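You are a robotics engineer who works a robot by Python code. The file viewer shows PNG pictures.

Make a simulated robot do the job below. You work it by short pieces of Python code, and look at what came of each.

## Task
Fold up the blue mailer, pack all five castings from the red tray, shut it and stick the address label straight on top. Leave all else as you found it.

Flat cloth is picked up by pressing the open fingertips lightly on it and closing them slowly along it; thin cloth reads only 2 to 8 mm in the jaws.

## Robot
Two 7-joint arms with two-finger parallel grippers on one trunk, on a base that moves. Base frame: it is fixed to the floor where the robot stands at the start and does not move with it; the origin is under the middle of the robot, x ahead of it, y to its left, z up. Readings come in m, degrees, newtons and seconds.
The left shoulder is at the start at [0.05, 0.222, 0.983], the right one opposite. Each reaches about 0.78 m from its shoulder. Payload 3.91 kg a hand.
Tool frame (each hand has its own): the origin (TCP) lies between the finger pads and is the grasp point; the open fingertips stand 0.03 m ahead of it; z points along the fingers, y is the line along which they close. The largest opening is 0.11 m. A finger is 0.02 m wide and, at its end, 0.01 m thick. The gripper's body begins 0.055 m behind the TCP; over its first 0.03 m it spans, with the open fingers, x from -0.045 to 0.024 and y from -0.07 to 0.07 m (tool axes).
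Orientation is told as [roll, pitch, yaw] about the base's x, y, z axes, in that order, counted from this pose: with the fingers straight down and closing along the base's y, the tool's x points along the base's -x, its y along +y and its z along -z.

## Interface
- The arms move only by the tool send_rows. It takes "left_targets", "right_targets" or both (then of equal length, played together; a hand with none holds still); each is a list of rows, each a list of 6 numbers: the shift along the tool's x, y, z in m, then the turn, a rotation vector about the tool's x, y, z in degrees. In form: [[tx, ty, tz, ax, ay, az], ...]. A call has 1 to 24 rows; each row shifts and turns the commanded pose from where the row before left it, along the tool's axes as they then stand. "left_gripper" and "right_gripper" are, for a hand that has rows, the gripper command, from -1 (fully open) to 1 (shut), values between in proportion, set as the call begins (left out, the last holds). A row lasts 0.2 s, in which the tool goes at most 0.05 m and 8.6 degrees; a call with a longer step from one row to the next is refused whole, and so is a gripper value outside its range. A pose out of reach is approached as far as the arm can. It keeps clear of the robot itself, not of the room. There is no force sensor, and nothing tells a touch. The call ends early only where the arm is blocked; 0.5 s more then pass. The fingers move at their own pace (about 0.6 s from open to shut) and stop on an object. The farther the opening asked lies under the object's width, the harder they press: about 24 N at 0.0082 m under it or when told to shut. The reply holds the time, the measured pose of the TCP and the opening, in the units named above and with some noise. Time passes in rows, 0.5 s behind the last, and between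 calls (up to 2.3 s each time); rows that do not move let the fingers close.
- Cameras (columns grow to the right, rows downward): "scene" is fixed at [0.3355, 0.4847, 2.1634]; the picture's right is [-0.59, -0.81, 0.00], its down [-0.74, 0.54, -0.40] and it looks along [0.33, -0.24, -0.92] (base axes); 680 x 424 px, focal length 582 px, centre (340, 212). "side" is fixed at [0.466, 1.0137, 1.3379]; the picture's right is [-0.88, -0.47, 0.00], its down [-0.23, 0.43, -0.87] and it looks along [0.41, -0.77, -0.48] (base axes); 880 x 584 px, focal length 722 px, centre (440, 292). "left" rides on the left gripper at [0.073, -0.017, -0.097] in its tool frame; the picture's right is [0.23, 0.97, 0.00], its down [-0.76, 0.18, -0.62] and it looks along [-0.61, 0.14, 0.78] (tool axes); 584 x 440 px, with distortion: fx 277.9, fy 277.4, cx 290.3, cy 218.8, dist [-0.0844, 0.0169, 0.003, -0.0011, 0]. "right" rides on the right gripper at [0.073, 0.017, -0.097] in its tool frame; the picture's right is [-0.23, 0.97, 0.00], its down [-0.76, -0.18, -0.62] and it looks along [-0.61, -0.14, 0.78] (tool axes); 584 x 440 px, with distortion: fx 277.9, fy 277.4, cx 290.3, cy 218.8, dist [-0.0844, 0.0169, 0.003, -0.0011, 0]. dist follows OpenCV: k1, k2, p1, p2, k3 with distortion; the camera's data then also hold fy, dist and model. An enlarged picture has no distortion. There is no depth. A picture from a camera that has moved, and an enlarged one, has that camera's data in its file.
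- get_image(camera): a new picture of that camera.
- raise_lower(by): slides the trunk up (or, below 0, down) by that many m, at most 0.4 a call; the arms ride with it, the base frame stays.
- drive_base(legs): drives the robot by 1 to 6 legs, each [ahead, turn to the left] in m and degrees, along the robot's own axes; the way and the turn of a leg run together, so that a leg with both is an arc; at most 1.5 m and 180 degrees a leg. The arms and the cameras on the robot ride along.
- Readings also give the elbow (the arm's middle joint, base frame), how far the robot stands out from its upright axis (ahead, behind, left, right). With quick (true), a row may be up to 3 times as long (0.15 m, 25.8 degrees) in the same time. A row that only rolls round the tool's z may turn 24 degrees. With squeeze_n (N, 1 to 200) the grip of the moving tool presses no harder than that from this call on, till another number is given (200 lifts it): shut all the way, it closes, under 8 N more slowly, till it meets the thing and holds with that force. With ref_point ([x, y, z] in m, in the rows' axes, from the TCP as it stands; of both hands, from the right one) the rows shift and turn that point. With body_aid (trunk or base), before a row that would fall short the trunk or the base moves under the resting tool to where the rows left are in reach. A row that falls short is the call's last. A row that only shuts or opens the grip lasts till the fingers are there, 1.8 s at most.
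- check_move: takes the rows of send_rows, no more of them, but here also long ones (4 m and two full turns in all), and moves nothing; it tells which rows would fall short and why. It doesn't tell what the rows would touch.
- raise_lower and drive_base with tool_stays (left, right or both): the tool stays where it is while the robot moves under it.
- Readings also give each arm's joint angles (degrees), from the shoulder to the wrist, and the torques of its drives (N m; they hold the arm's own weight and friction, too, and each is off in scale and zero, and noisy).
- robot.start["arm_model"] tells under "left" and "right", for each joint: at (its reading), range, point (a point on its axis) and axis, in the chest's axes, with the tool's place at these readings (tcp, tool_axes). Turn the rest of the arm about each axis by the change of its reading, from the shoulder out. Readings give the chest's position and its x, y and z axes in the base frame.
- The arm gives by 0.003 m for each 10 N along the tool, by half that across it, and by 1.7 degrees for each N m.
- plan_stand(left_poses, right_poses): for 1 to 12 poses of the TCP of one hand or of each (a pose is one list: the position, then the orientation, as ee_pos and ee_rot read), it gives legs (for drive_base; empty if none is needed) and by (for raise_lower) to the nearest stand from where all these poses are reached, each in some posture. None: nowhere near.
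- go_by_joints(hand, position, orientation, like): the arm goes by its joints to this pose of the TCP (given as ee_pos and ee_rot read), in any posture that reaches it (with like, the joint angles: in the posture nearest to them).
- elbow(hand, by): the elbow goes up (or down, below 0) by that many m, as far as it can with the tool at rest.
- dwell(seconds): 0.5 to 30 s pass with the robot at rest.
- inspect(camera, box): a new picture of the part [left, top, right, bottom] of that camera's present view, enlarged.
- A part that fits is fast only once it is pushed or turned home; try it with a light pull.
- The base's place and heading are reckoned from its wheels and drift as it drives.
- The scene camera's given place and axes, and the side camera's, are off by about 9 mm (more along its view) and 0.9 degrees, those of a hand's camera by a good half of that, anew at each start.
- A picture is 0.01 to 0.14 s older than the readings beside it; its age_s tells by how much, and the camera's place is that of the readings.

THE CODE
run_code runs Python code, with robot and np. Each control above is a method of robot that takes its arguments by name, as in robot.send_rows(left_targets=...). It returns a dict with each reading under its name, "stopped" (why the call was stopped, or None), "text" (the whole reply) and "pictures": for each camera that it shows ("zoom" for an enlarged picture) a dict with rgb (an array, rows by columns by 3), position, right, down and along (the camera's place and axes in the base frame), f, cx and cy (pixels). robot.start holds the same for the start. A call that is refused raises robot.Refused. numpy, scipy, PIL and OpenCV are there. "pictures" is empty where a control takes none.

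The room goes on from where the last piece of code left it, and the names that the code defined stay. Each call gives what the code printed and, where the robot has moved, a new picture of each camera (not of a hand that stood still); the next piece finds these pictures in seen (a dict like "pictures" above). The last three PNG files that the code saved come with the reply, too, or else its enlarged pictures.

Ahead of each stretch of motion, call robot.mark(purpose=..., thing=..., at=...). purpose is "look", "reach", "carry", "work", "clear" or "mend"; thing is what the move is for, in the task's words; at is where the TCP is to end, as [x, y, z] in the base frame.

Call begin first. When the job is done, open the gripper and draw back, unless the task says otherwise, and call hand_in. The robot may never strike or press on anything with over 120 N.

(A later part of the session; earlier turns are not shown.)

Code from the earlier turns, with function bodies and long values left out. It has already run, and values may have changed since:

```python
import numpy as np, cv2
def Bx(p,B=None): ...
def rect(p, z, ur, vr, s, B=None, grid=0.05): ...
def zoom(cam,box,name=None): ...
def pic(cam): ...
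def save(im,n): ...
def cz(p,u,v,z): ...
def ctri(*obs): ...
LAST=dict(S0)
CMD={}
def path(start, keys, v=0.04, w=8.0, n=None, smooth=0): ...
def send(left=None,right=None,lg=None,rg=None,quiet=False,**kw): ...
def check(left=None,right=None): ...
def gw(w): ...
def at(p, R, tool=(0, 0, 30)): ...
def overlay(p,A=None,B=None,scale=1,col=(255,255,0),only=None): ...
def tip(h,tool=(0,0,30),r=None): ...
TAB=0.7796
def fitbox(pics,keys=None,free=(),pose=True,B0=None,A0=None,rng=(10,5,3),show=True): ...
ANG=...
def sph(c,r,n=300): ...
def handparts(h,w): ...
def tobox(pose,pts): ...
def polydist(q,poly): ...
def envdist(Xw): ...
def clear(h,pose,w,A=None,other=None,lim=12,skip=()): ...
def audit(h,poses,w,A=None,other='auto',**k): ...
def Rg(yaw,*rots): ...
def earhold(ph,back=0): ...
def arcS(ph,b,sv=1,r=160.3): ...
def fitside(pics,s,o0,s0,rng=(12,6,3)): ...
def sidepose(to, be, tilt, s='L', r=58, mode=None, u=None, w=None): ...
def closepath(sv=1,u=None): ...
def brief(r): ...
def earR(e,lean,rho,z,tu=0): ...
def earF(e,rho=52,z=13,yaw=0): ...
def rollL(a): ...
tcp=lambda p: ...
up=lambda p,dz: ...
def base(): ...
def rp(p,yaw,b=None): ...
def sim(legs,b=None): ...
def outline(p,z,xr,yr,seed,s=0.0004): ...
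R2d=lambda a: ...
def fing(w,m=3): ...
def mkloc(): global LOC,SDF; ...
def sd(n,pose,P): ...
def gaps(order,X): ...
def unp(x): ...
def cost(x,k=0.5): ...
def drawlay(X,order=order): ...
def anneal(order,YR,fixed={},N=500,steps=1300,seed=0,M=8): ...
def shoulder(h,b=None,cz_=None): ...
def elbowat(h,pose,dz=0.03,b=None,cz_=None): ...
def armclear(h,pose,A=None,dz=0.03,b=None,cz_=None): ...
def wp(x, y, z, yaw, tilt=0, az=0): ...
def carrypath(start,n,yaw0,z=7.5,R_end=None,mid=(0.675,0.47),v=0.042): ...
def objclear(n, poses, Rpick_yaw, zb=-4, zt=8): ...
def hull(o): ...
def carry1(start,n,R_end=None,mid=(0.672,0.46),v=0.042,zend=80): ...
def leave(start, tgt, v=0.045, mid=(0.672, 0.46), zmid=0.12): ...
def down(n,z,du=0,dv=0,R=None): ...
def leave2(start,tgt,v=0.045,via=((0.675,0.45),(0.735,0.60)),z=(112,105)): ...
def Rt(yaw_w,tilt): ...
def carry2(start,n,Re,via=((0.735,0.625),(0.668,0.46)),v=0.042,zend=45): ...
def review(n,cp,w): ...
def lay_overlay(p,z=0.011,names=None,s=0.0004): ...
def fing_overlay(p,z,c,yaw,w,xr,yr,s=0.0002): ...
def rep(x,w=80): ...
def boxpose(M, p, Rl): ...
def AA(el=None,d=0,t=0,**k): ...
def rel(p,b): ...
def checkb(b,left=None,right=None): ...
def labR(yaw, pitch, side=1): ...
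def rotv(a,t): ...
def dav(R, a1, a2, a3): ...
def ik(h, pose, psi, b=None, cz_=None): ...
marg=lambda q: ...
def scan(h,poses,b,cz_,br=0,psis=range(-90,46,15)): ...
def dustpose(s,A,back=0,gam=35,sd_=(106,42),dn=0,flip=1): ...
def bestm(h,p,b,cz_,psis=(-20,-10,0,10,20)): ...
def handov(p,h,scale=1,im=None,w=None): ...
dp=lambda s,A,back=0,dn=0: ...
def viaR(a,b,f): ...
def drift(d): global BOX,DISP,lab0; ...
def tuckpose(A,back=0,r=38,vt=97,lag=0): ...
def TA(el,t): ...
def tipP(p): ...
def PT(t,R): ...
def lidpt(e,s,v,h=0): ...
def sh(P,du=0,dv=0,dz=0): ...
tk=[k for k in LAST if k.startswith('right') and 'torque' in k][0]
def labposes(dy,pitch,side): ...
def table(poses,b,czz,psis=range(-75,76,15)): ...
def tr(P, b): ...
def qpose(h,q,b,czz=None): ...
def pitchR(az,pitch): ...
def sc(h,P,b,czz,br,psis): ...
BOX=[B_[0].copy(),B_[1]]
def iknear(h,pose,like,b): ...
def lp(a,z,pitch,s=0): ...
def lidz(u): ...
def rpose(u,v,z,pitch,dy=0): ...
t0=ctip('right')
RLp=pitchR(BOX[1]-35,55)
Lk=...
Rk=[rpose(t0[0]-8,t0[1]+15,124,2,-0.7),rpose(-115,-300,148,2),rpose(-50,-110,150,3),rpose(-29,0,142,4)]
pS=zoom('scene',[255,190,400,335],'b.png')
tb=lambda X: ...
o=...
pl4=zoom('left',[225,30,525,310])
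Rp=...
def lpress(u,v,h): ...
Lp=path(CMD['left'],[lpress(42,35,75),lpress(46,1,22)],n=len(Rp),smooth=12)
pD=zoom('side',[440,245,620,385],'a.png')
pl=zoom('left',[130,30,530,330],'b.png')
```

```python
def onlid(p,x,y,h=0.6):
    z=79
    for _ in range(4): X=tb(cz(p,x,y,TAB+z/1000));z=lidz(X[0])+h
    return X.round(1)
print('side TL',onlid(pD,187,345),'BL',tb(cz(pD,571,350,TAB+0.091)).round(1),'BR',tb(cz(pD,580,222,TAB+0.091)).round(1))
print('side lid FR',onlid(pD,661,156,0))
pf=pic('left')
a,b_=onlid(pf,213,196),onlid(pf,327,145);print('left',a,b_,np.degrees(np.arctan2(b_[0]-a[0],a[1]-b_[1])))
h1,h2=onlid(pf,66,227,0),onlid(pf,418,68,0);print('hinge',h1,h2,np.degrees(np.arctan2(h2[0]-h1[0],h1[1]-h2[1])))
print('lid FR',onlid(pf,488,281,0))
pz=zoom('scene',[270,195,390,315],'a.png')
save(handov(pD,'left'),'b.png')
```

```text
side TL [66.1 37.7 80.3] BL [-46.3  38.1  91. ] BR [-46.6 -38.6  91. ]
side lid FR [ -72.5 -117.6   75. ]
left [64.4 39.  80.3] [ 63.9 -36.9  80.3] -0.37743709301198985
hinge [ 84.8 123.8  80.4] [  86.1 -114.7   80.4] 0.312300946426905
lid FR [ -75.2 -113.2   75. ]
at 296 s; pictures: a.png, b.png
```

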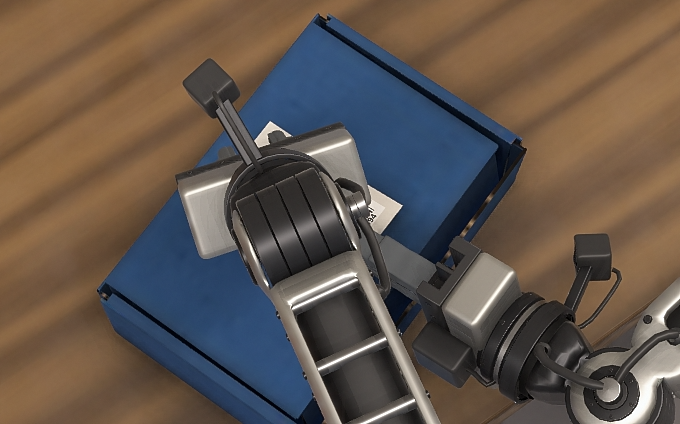

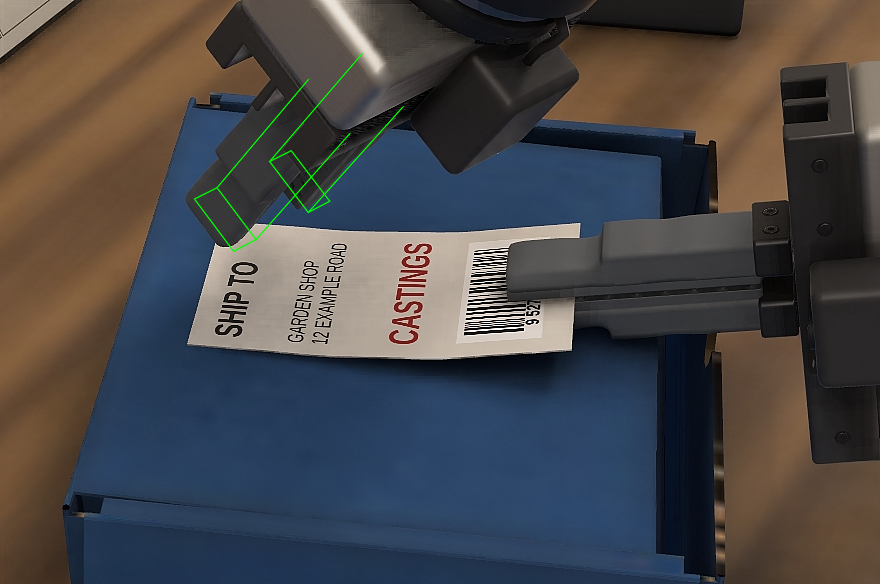

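```python
tkl=tk.replace('right','left');q0=np.array(LAST[tkl])
Lp=[lpress(46,1,11),lpress(46,1,3),lpress(46,1,-2),lpress(46,1,-4.5),lpress(46,1,-4.5)]
robot.mark(purpose='work',thing='address label',at=[float(x) for x in Lp[-1][0]])
send(Lp,None)
print(tip('left',(-10,0,30)).round(1),np.array(LAST[tkl])-q0)
zoom('side',[440,245,620,385],'a.png');
```

```text
> left joints allow a turn about the tool's z of: [160.0, -180.0]
left box mm [ 39.5   6.1 110.8] err [ 0.9 -0.1  5.9] rot err 0.5 w 23.4 q [ 82  -1 -90  29 -89  48  -9]
right box mm [-60.   -1.   95.8] err [ 0.1 -1.8  0.6] rot err 0.4 w 0.1 q [ 64  10 -96  81 -17 -75  11]
chest [0.1285, 0.053, 1.1174] t 296.7
[47.1  0.7 80.6] [-6.64 -0.83 -2.   -1.08 -0.02  0.39 -0.06]
at 297 s; pictures: scene, left, side, a.png
```

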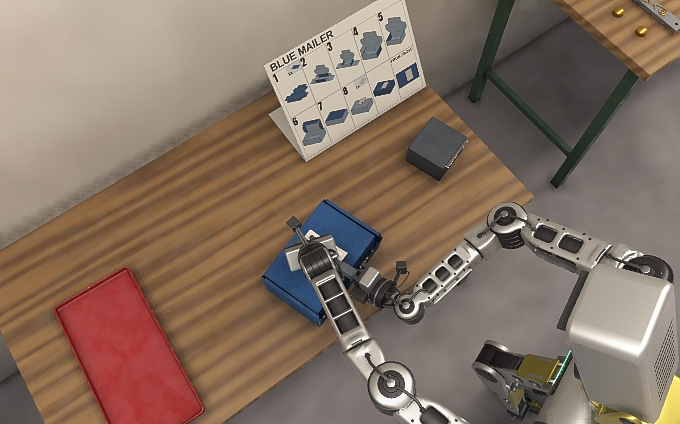

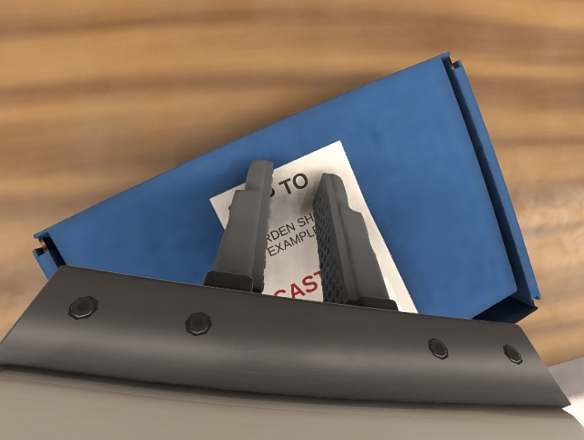

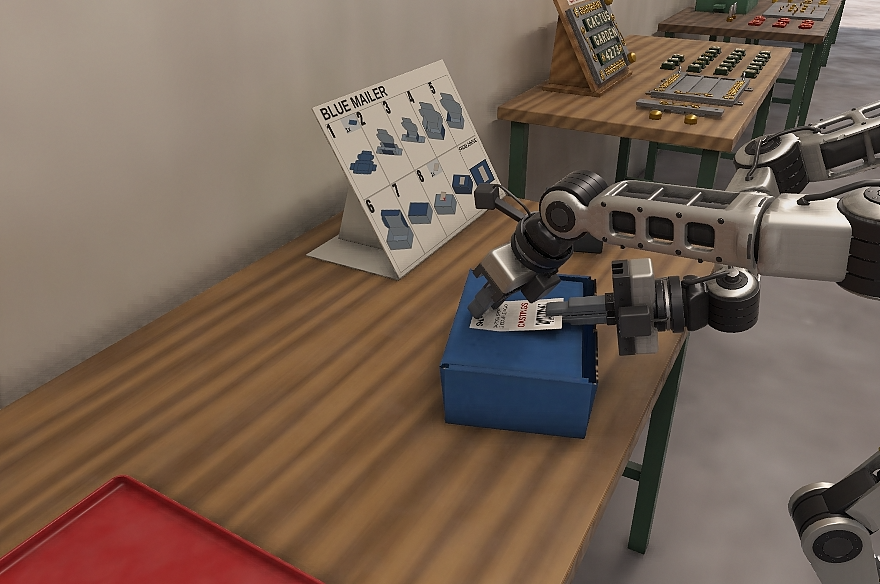

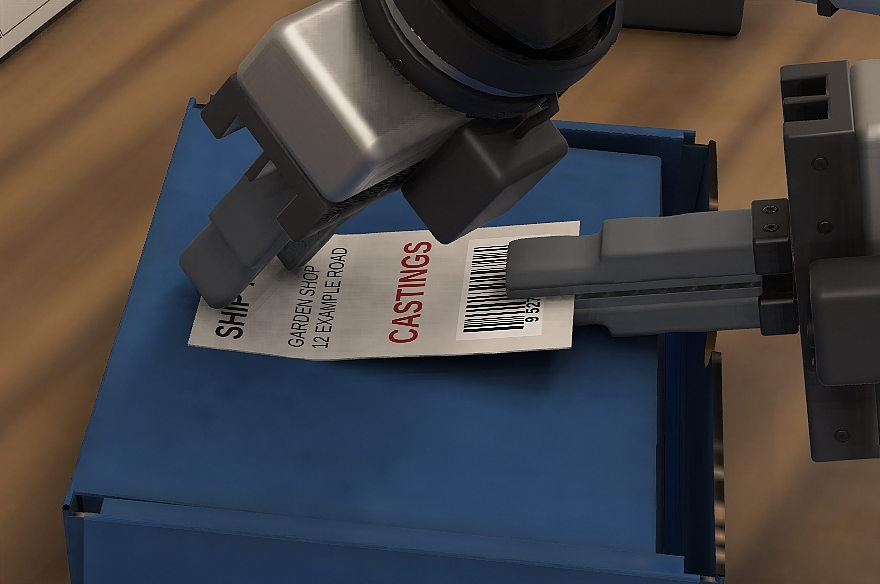

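```python
Rp=[rpose(*k) for k in[(-30.9,0.8,91.5,11),(-31.2,0.8,92,11),(-40,0.8,93,10.5),(-58,0.8,95,10),(-84,-4,100,9),(-112,-16,108,8),(-135,-34,116,8)]]
audit('right',Rp,8,ANG,lim=8)
robot.mark(purpose='clear',thing='address label',at=[float(x) for x in Rp[-1][0]])
send(None,Rp,rg=gw(8))
pD=zoom('side',[440,245,620,385],'a.png');pr=zoom('right',[190,0,450,220],'b.png')
```

```text
right 0 f+/F:5 f+/lid:1 f+/tuck:7
  right 1 f+/F:5 f+/lid:2 f+/tuck:7
  right 2 f+/F:4 f+/lid:3 f+/tuck:6
  right 3 f+/F:3 f+/lid:6
  right 4 f+/F:7
  > right joints allow a turn about the tool's z of: [200.0, -230.0]
left box mm [ 39.6   5.9 110.8] err [ 0.9 -0.2  5.9] rot err 0.6 w 23.5 q [ 82  -1 -90  29 -89  48  -9]
right box mm [-164.2  -35.4  115.9] err [ 0.5 -1.4 -4.3] rot err 0.1 w 8.4 q [  61   20 -100  109  -24  -93   10]
chest [0.1284, 0.0529, 1.1178] t 299.3
at 299 s; pictures: scene, right, side, a.png, b.png
```

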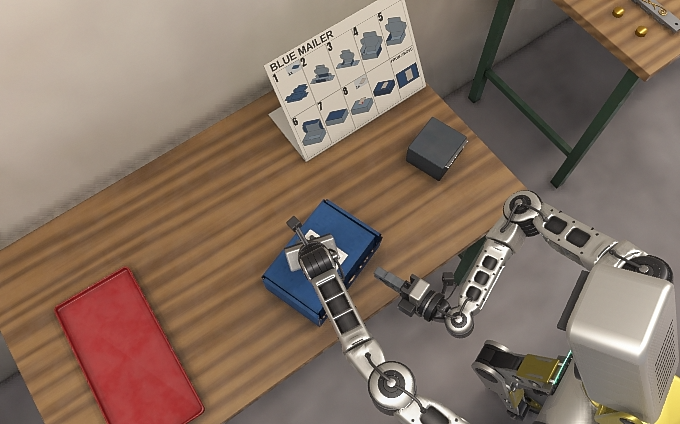

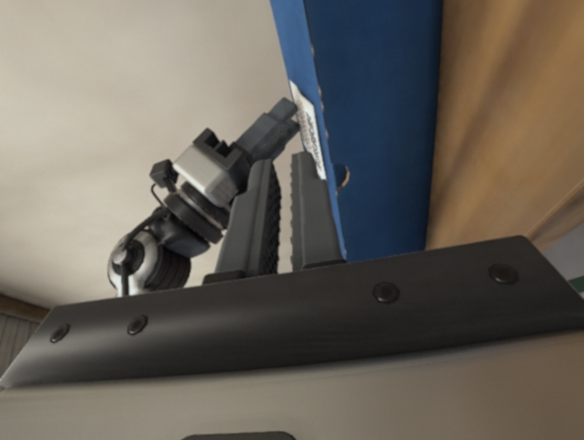

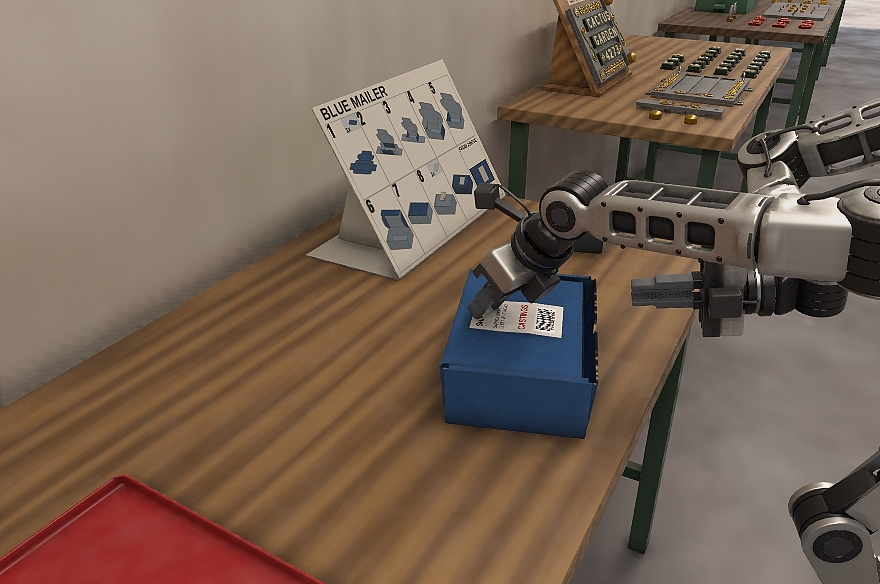

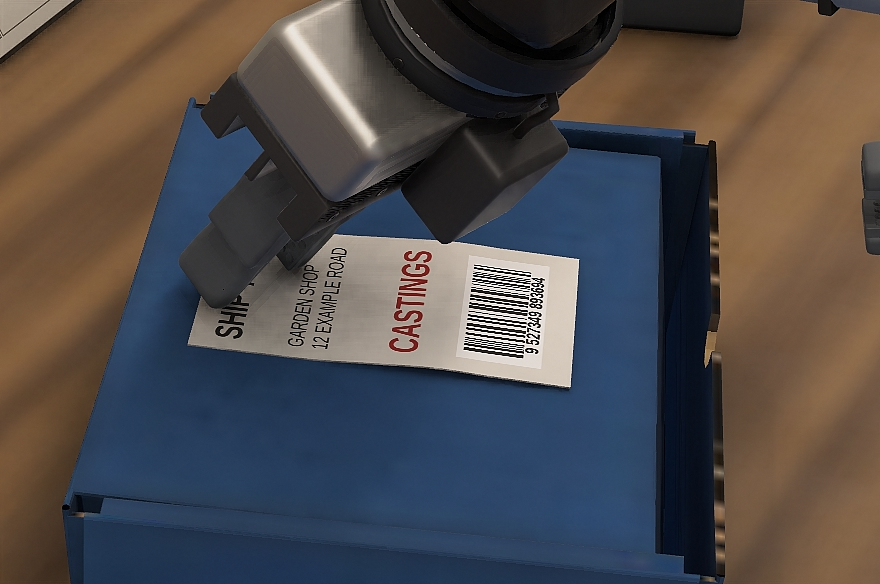

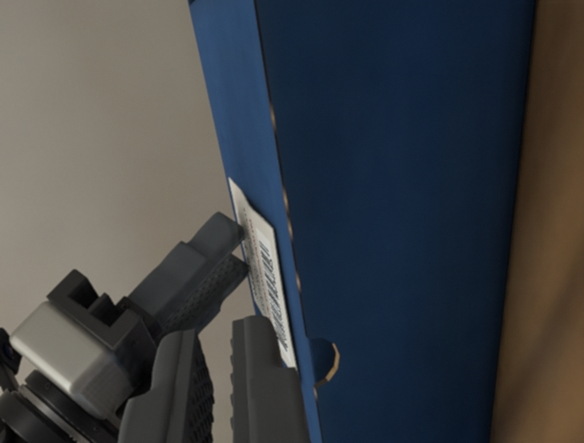

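```python
def dab(u0,u1,h): return [lpress(u0,1,4),lpress(u0*0.7+u1*0.3,1,11),lpress(u0*0.2+u1*0.8,1,11),lpress(u1,1,4),lpress(u1,1,-2),lpress(u1,1,h),lpress(u1,1,h)]
La,Lb=dab(46,7,-5),dab(7,-31,-6)
audit('left',La[-1:]+Lb[-1:],24,ANG,lim=15,skip=('lid',));check(La+Lb)
robot.mark(purpose='work',thing='address label',at=[float(x) for x in La[-1][0]])
send(La,None);print(tip('left',(-10,0,30)).round(1),np.array(LAST[tkl])-q0)
zoom('side',[440,245,620,385],'a.png')
robot.mark(purpose='work',thing='address label',at=[float(x) for x in Lb[-1][0]])
send(Lb,None);print(tip('left',(-10,0,30)).round(1),np.array(LAST[tkl])-q0)
pD=zoom('side',[440,245,620,385],'b.png');pr=zoom('right',[230,40,380,200],'c.png')
```

```text
left 1 body/other f-:25
left every row is in reach
  > left joints allow a turn about the tool's z of: [180.0, -160.0]
left box mm [ -0.6   6.3 109.4] err [-0.2  0.1  6.4] rot err 0.7 w 23.9 q [ 84  10 -96  54 -97  46  10]
right box mm [-164.3  -35.8  116.2] err [ 0.4 -1.8 -4. ] rot err 0.1 w 8.4 q [  61   21 -100  109  -24  -93   10]
chest [0.1286, 0.0525, 1.1183] t 300.8
[ 7.1  1.  79.2] [-8.19 -0.55 -2.14 -0.63  0.19  1.08  0.11]
  > left joints allow a turn about the tool's z of: [190.0, -180.0]
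left box mm [-39.3   7.5 109. ] err [-0.9  1.3  8.3] rot err 0.9 w 24.2 q [  86   17  -98   70 -104   46   23]
right box mm [-164.1  -35.8  116.1] err [ 0.7 -1.8 -4.1] rot err 0.1 w 8.4 q [  61   21 -100  109  -24  -93   10]
chest [0.1289, 0.0527, 1.1183] t 302.3
[-31.5   2.2  78.8] [-8.78 -0.72 -1.93 -0.03  0.57  1.09  0.11]
at 302 s; pictures: scene, left, side, a.png, b.png, c.png
```

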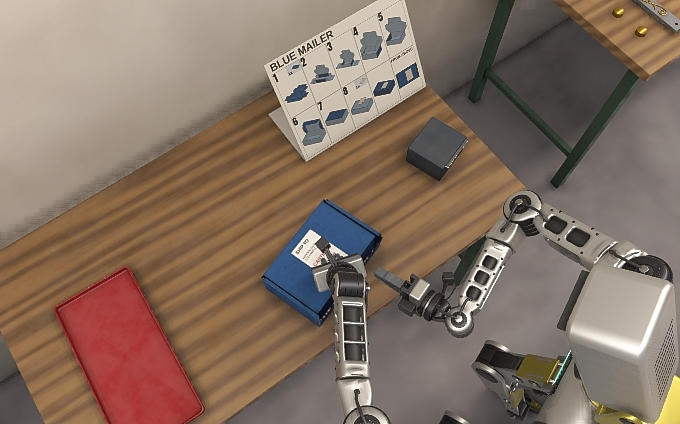

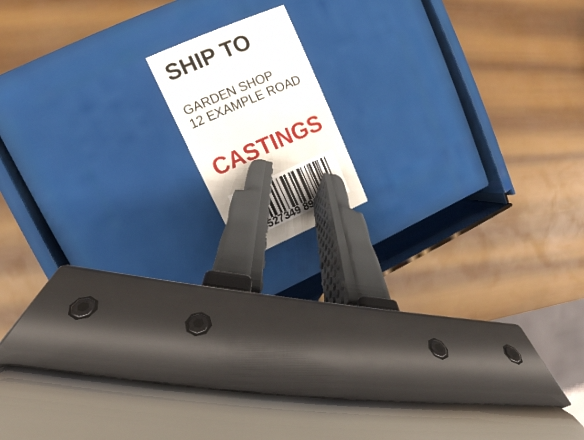

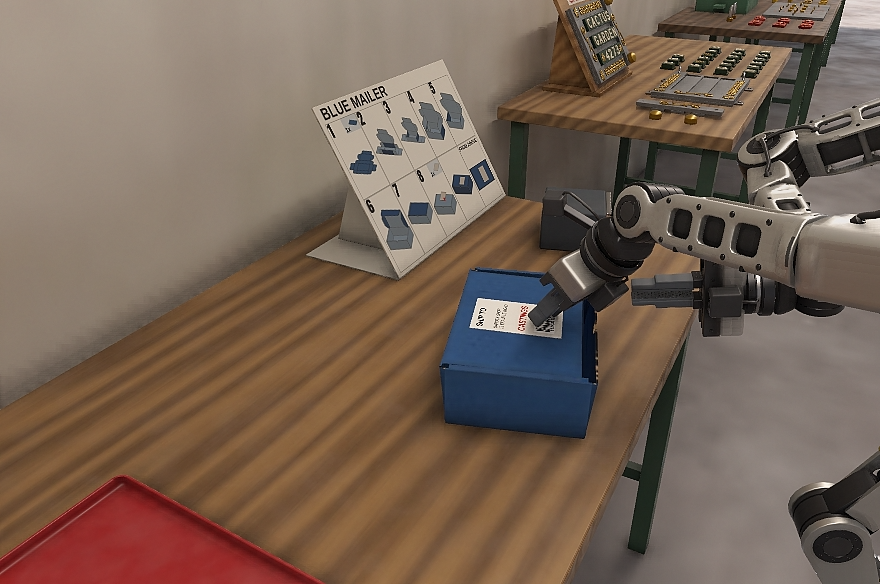

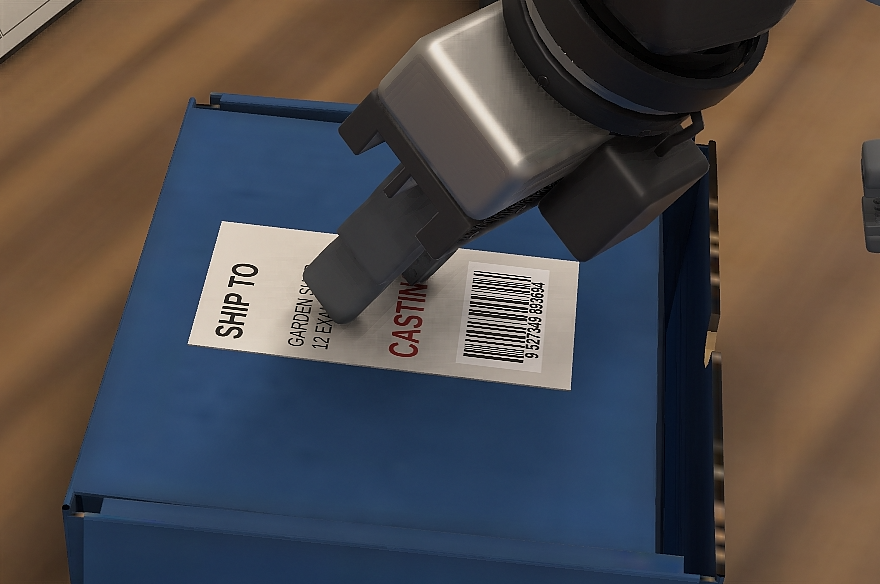

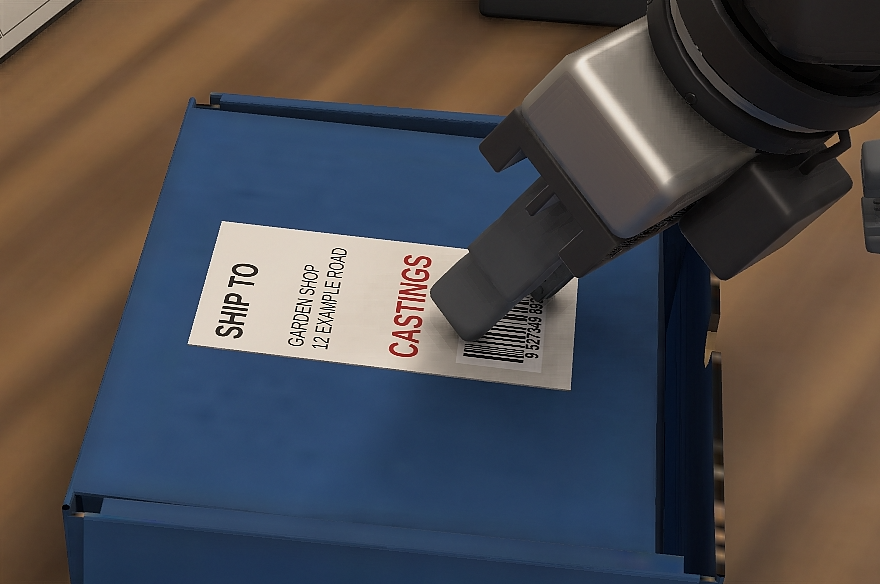

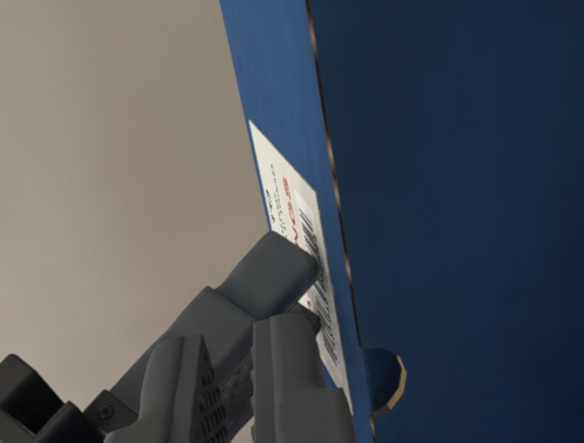

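```python
Lp=[lpress(-31,1,4),lpress(-33,6,22),lpress(-40,22,52)]
robot.mark(purpose='clear',thing='address label',at=[float(x) for x in Lp[-1][0]])
send(Lp,None)
pD=zoom('side',[455,285,585,350],'a.png');pr=zoom('right',[255,60,365,200],'b.png');pl=pic('left');save(cv2.resize(pl['rgb'],None,fx=2,fy=2,interpolation=cv2.INTER_CUBIC),'c.png')
```

```text
> left joints allow a turn about the tool's z of: [190.0, -150.0]
left box mm [-47.3  25.8 156.4] err [ 0.1 -1.4 -2. ] rot err 0.3 w 23.9 q [  92   22  -98   77 -100   50   23]
right box mm [-162.5  -34.2  113.4] err [ 2.2 -0.2 -6.8] rot err 0.1 w 8.4 q [  61   21 -100  109  -24  -93   10]
chest [0.1297, 0.053, 1.1181] t 303.4
at 303 s; pictures: scene, left, side, a.png, b.png, c.png
```

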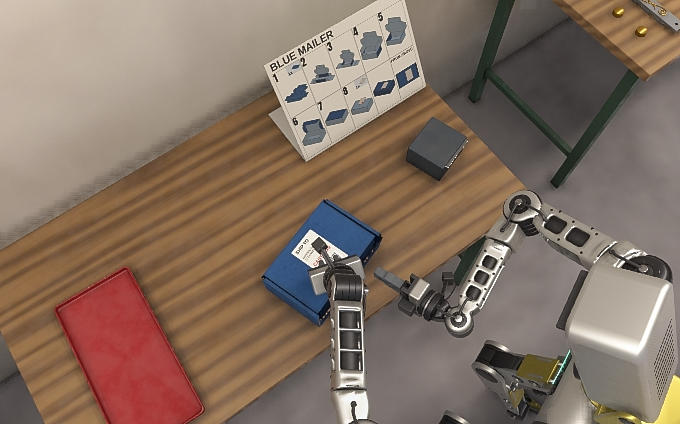

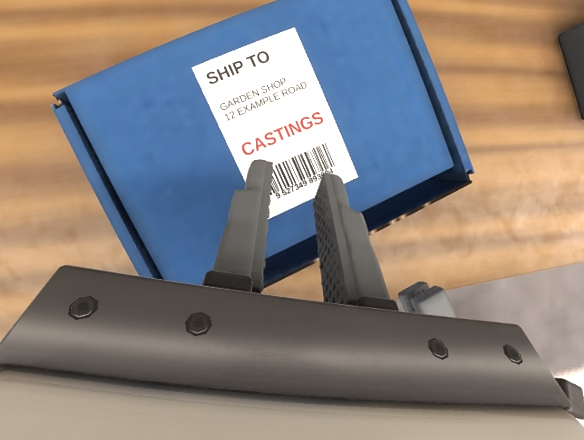

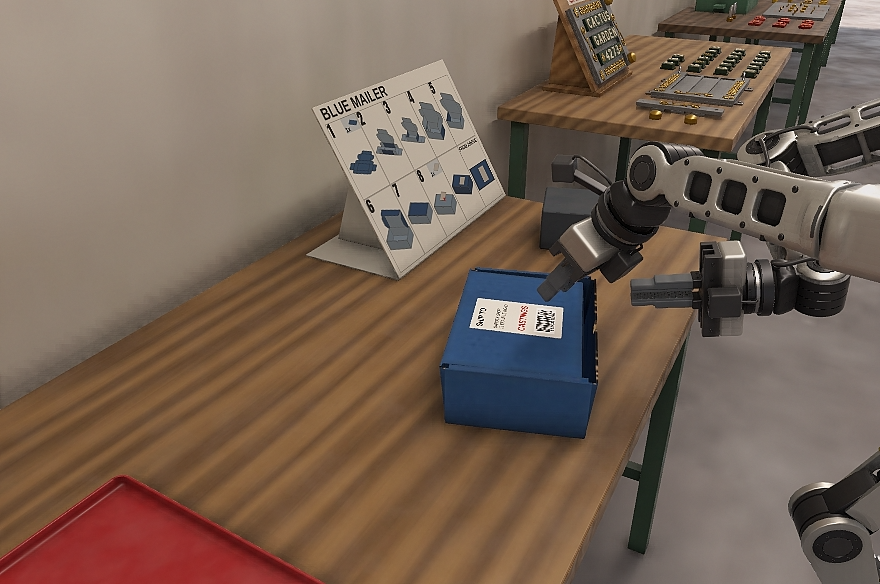

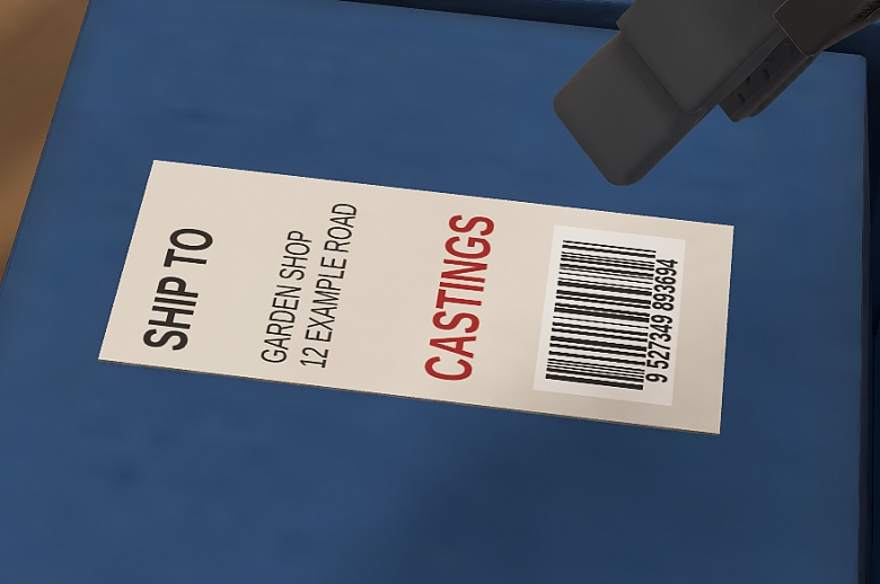

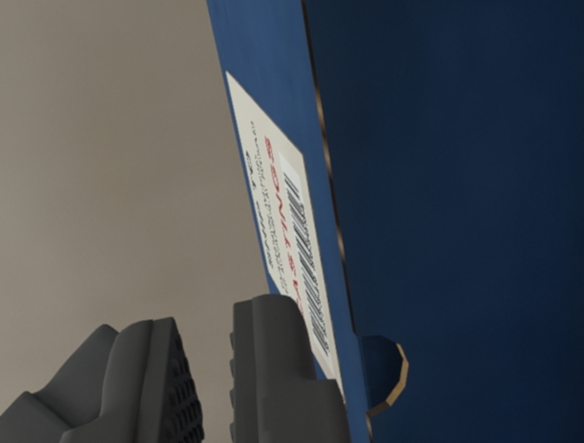

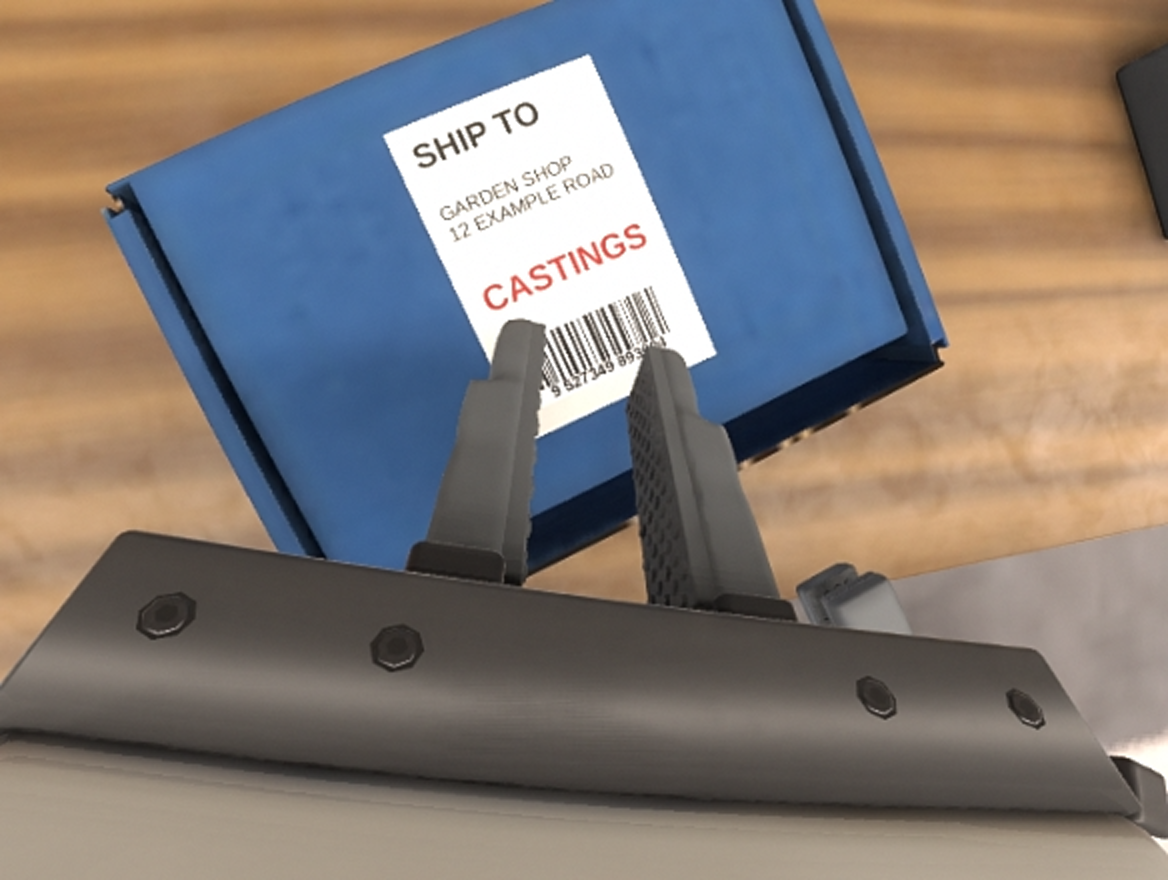

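```python
Lp=path(CMD['left'],[at((-120,175,220),RLp)],n=7)
Rp=path(CMD['right'],[rpose(-175,-170,185,10)],n=7)
check(Lp,Rp);audit('right',Rp,110,ANG,other=[(p,110) for p in Lp],lim=20);audit('left',Lp,110,ANG,other=None,lim=20)
robot.mark(purpose='clear',thing='blue mailer',at=[float(x) for x in Lp[-1][0]])
send(Lp,Rp,lg=-1,rg=-1)
pS=zoom('scene',[245,190,400,335],'a.png');pD=zoom('side',[420,245,640,450],'b.png')
save(rect(pS,TAB+0.078,(-0.12,0.12),(-0.16,0.16),0.0003,BOX,grid=0),'c.png')
```

```text
left every row is in reach
right every row is in reach
  > left joints allow a turn about the tool's z of: [180.0, -150.0] | right joints allow a turn about the tool's z of: [240.0, -220.0]
left box mm [-133.9  184.   243.1] err [ 0.2 -0.9 -1.5] rot err 0.2 w 109.7 q [102  56 -94 105 -90  60  14]
right box mm [-207.5 -171.7  193.3] err [-2.9 -1.7  3.1] rot err 0.3 w 109.9 q [ 68  52 -98 140 -18 -91   6]
chest [0.1292, 0.0533, 1.117] t 305.8
at 306 s; pictures: scene, right, left, side, a.png, b.png, c.png
```

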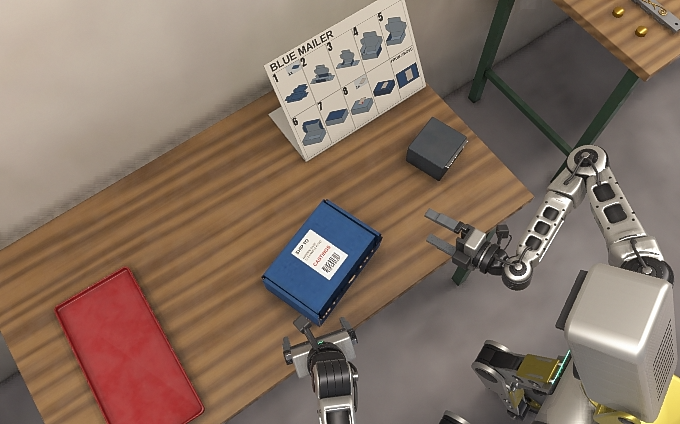

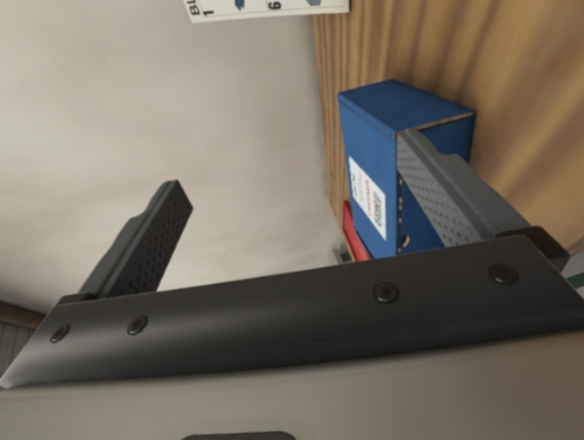

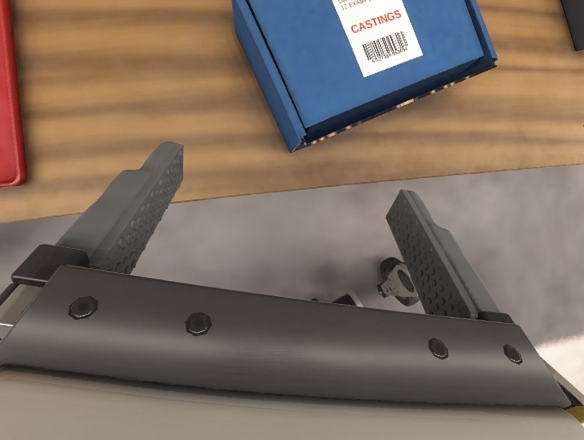

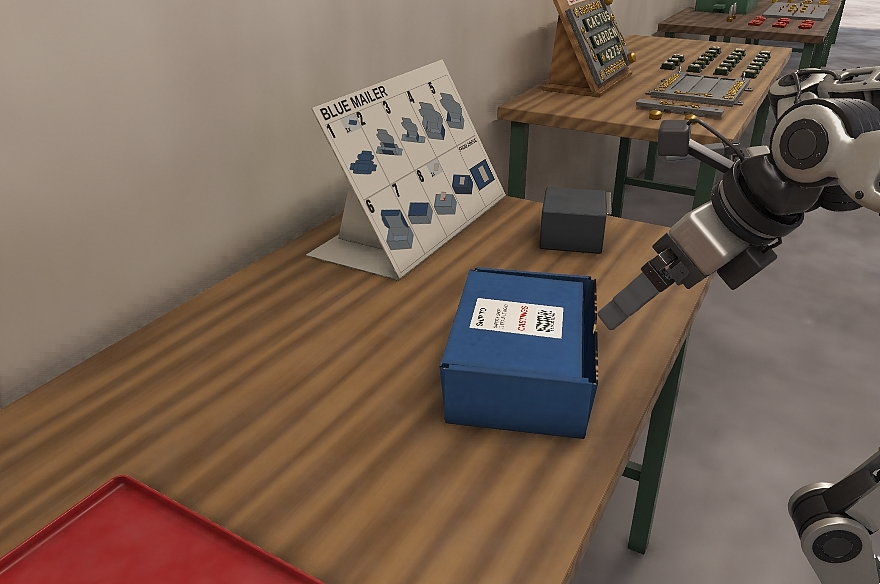

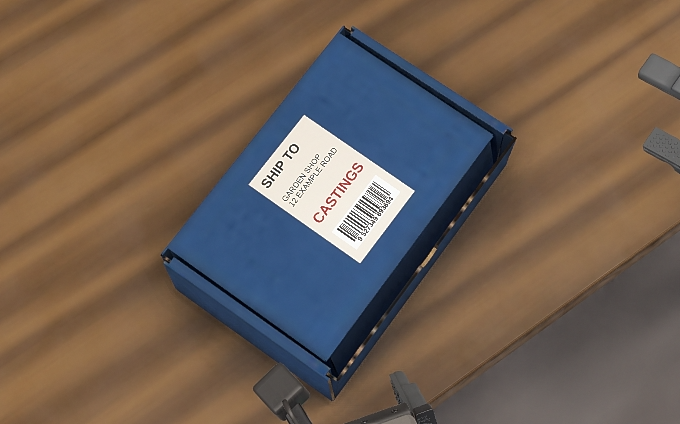

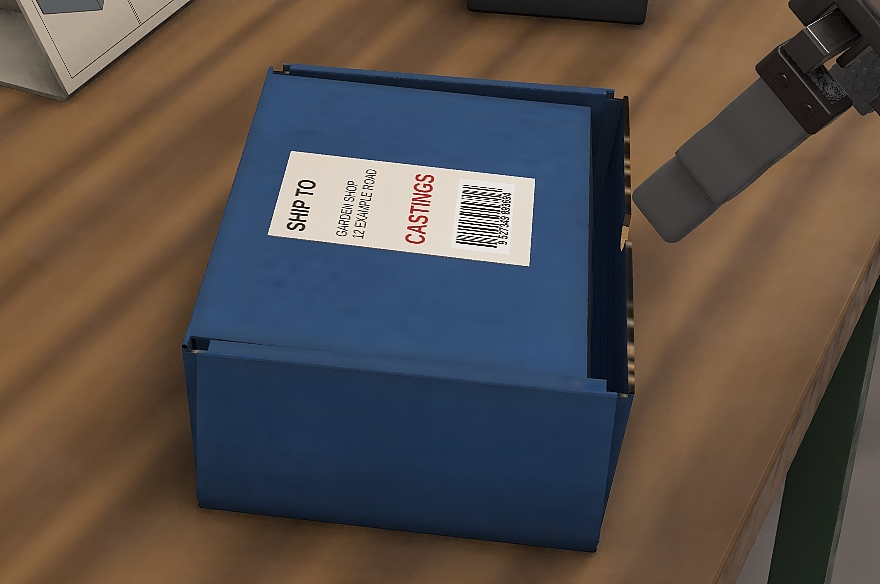

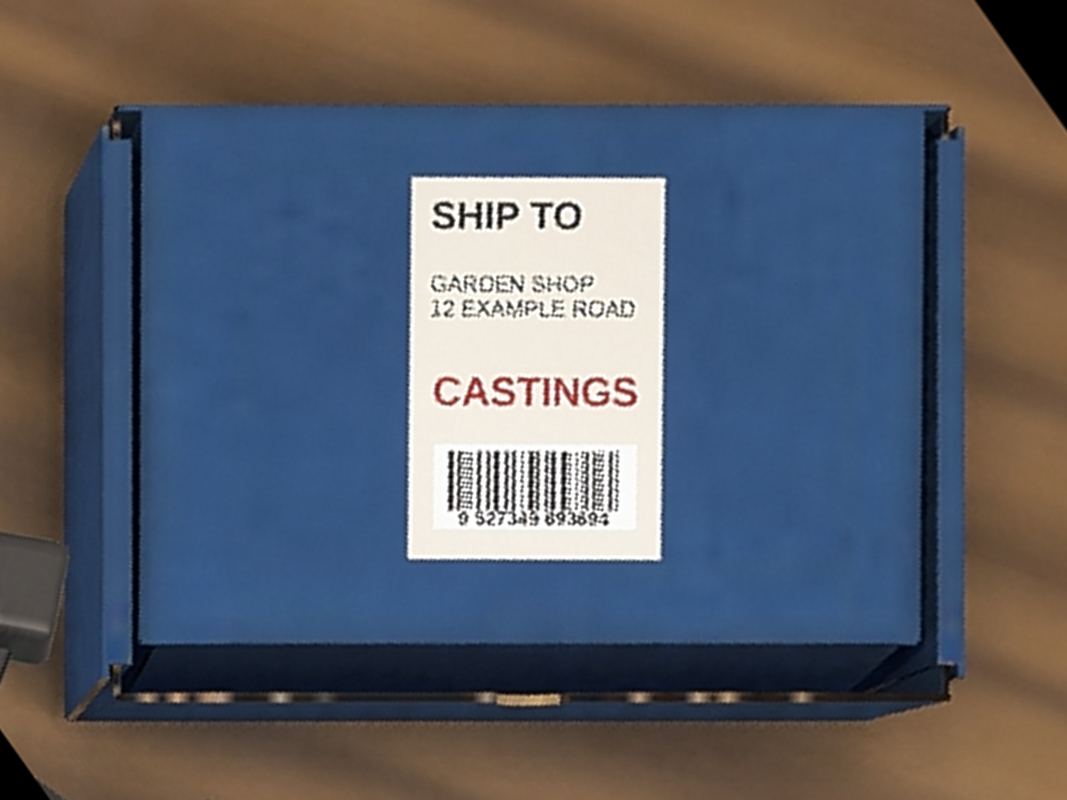

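```python
im=rect(pS,TAB+0.078,(-0.12,0.12),(-0.16,0.16),0.0003,BOX,grid=0)
m=(im.min(2)>170).astype(np.uint8);c=max(cv2.findContours(m,cv2.RETR_EXTERNAL,cv2.CHAIN_APPROX_NONE)[0],key=cv2.contourArea)
(cx,cy),(w_,h_),a_=cv2.minAreaRect(c);print('label centre u,v',round(120-cy*0.3,1),round(160-cx*0.3,1),'size',round(w_*0.3,1),round(h_*0.3,1),'angle',round((a_+45)%90-45,2))
B2,A2=fitbox([pS,pD],keys=['F','B','oL','oR','sL','sR'],free=('F','B'))
now=pic('scene')['rgb'];st=robot.start['pictures']['scene']['rgb']
save(np.vstack([np.hstack([st,now]),np.hstack([cv2.absdiff(st,now),cv2.addWeighted(st,0.5,now,0.5,0)])]),'a.png')
```

```text
label centre u,v 9.6 -0.8 size 76.2 114.9 angle 0.66
fit [0.7438 0.2671] 17.47 {'F': np.float64(84.0), 'B': np.float64(83.6)} n [130, 159] med 0.25
at 306 s; pictures: a.png
```

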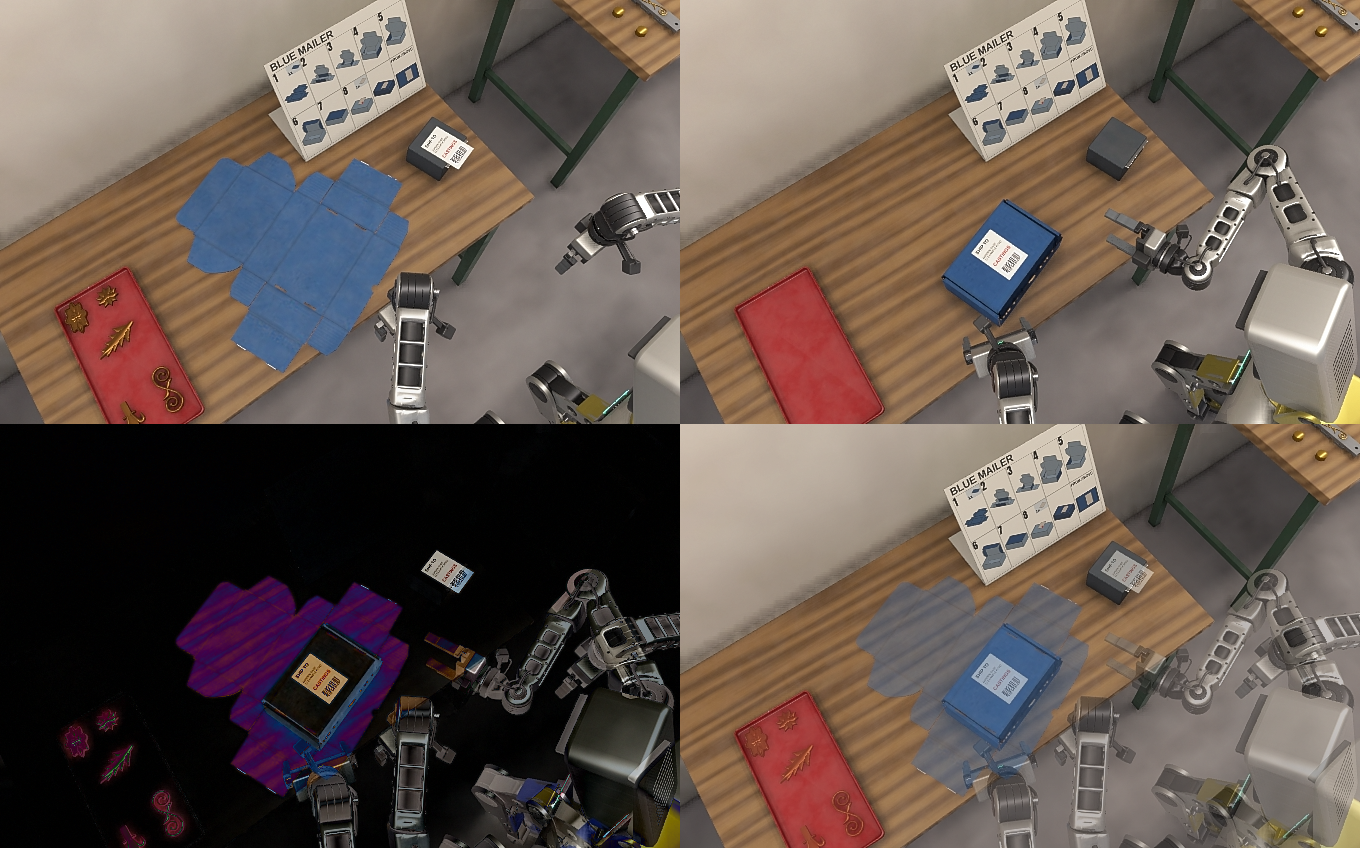

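Request:
hand_in()

```text
Handed in.
```

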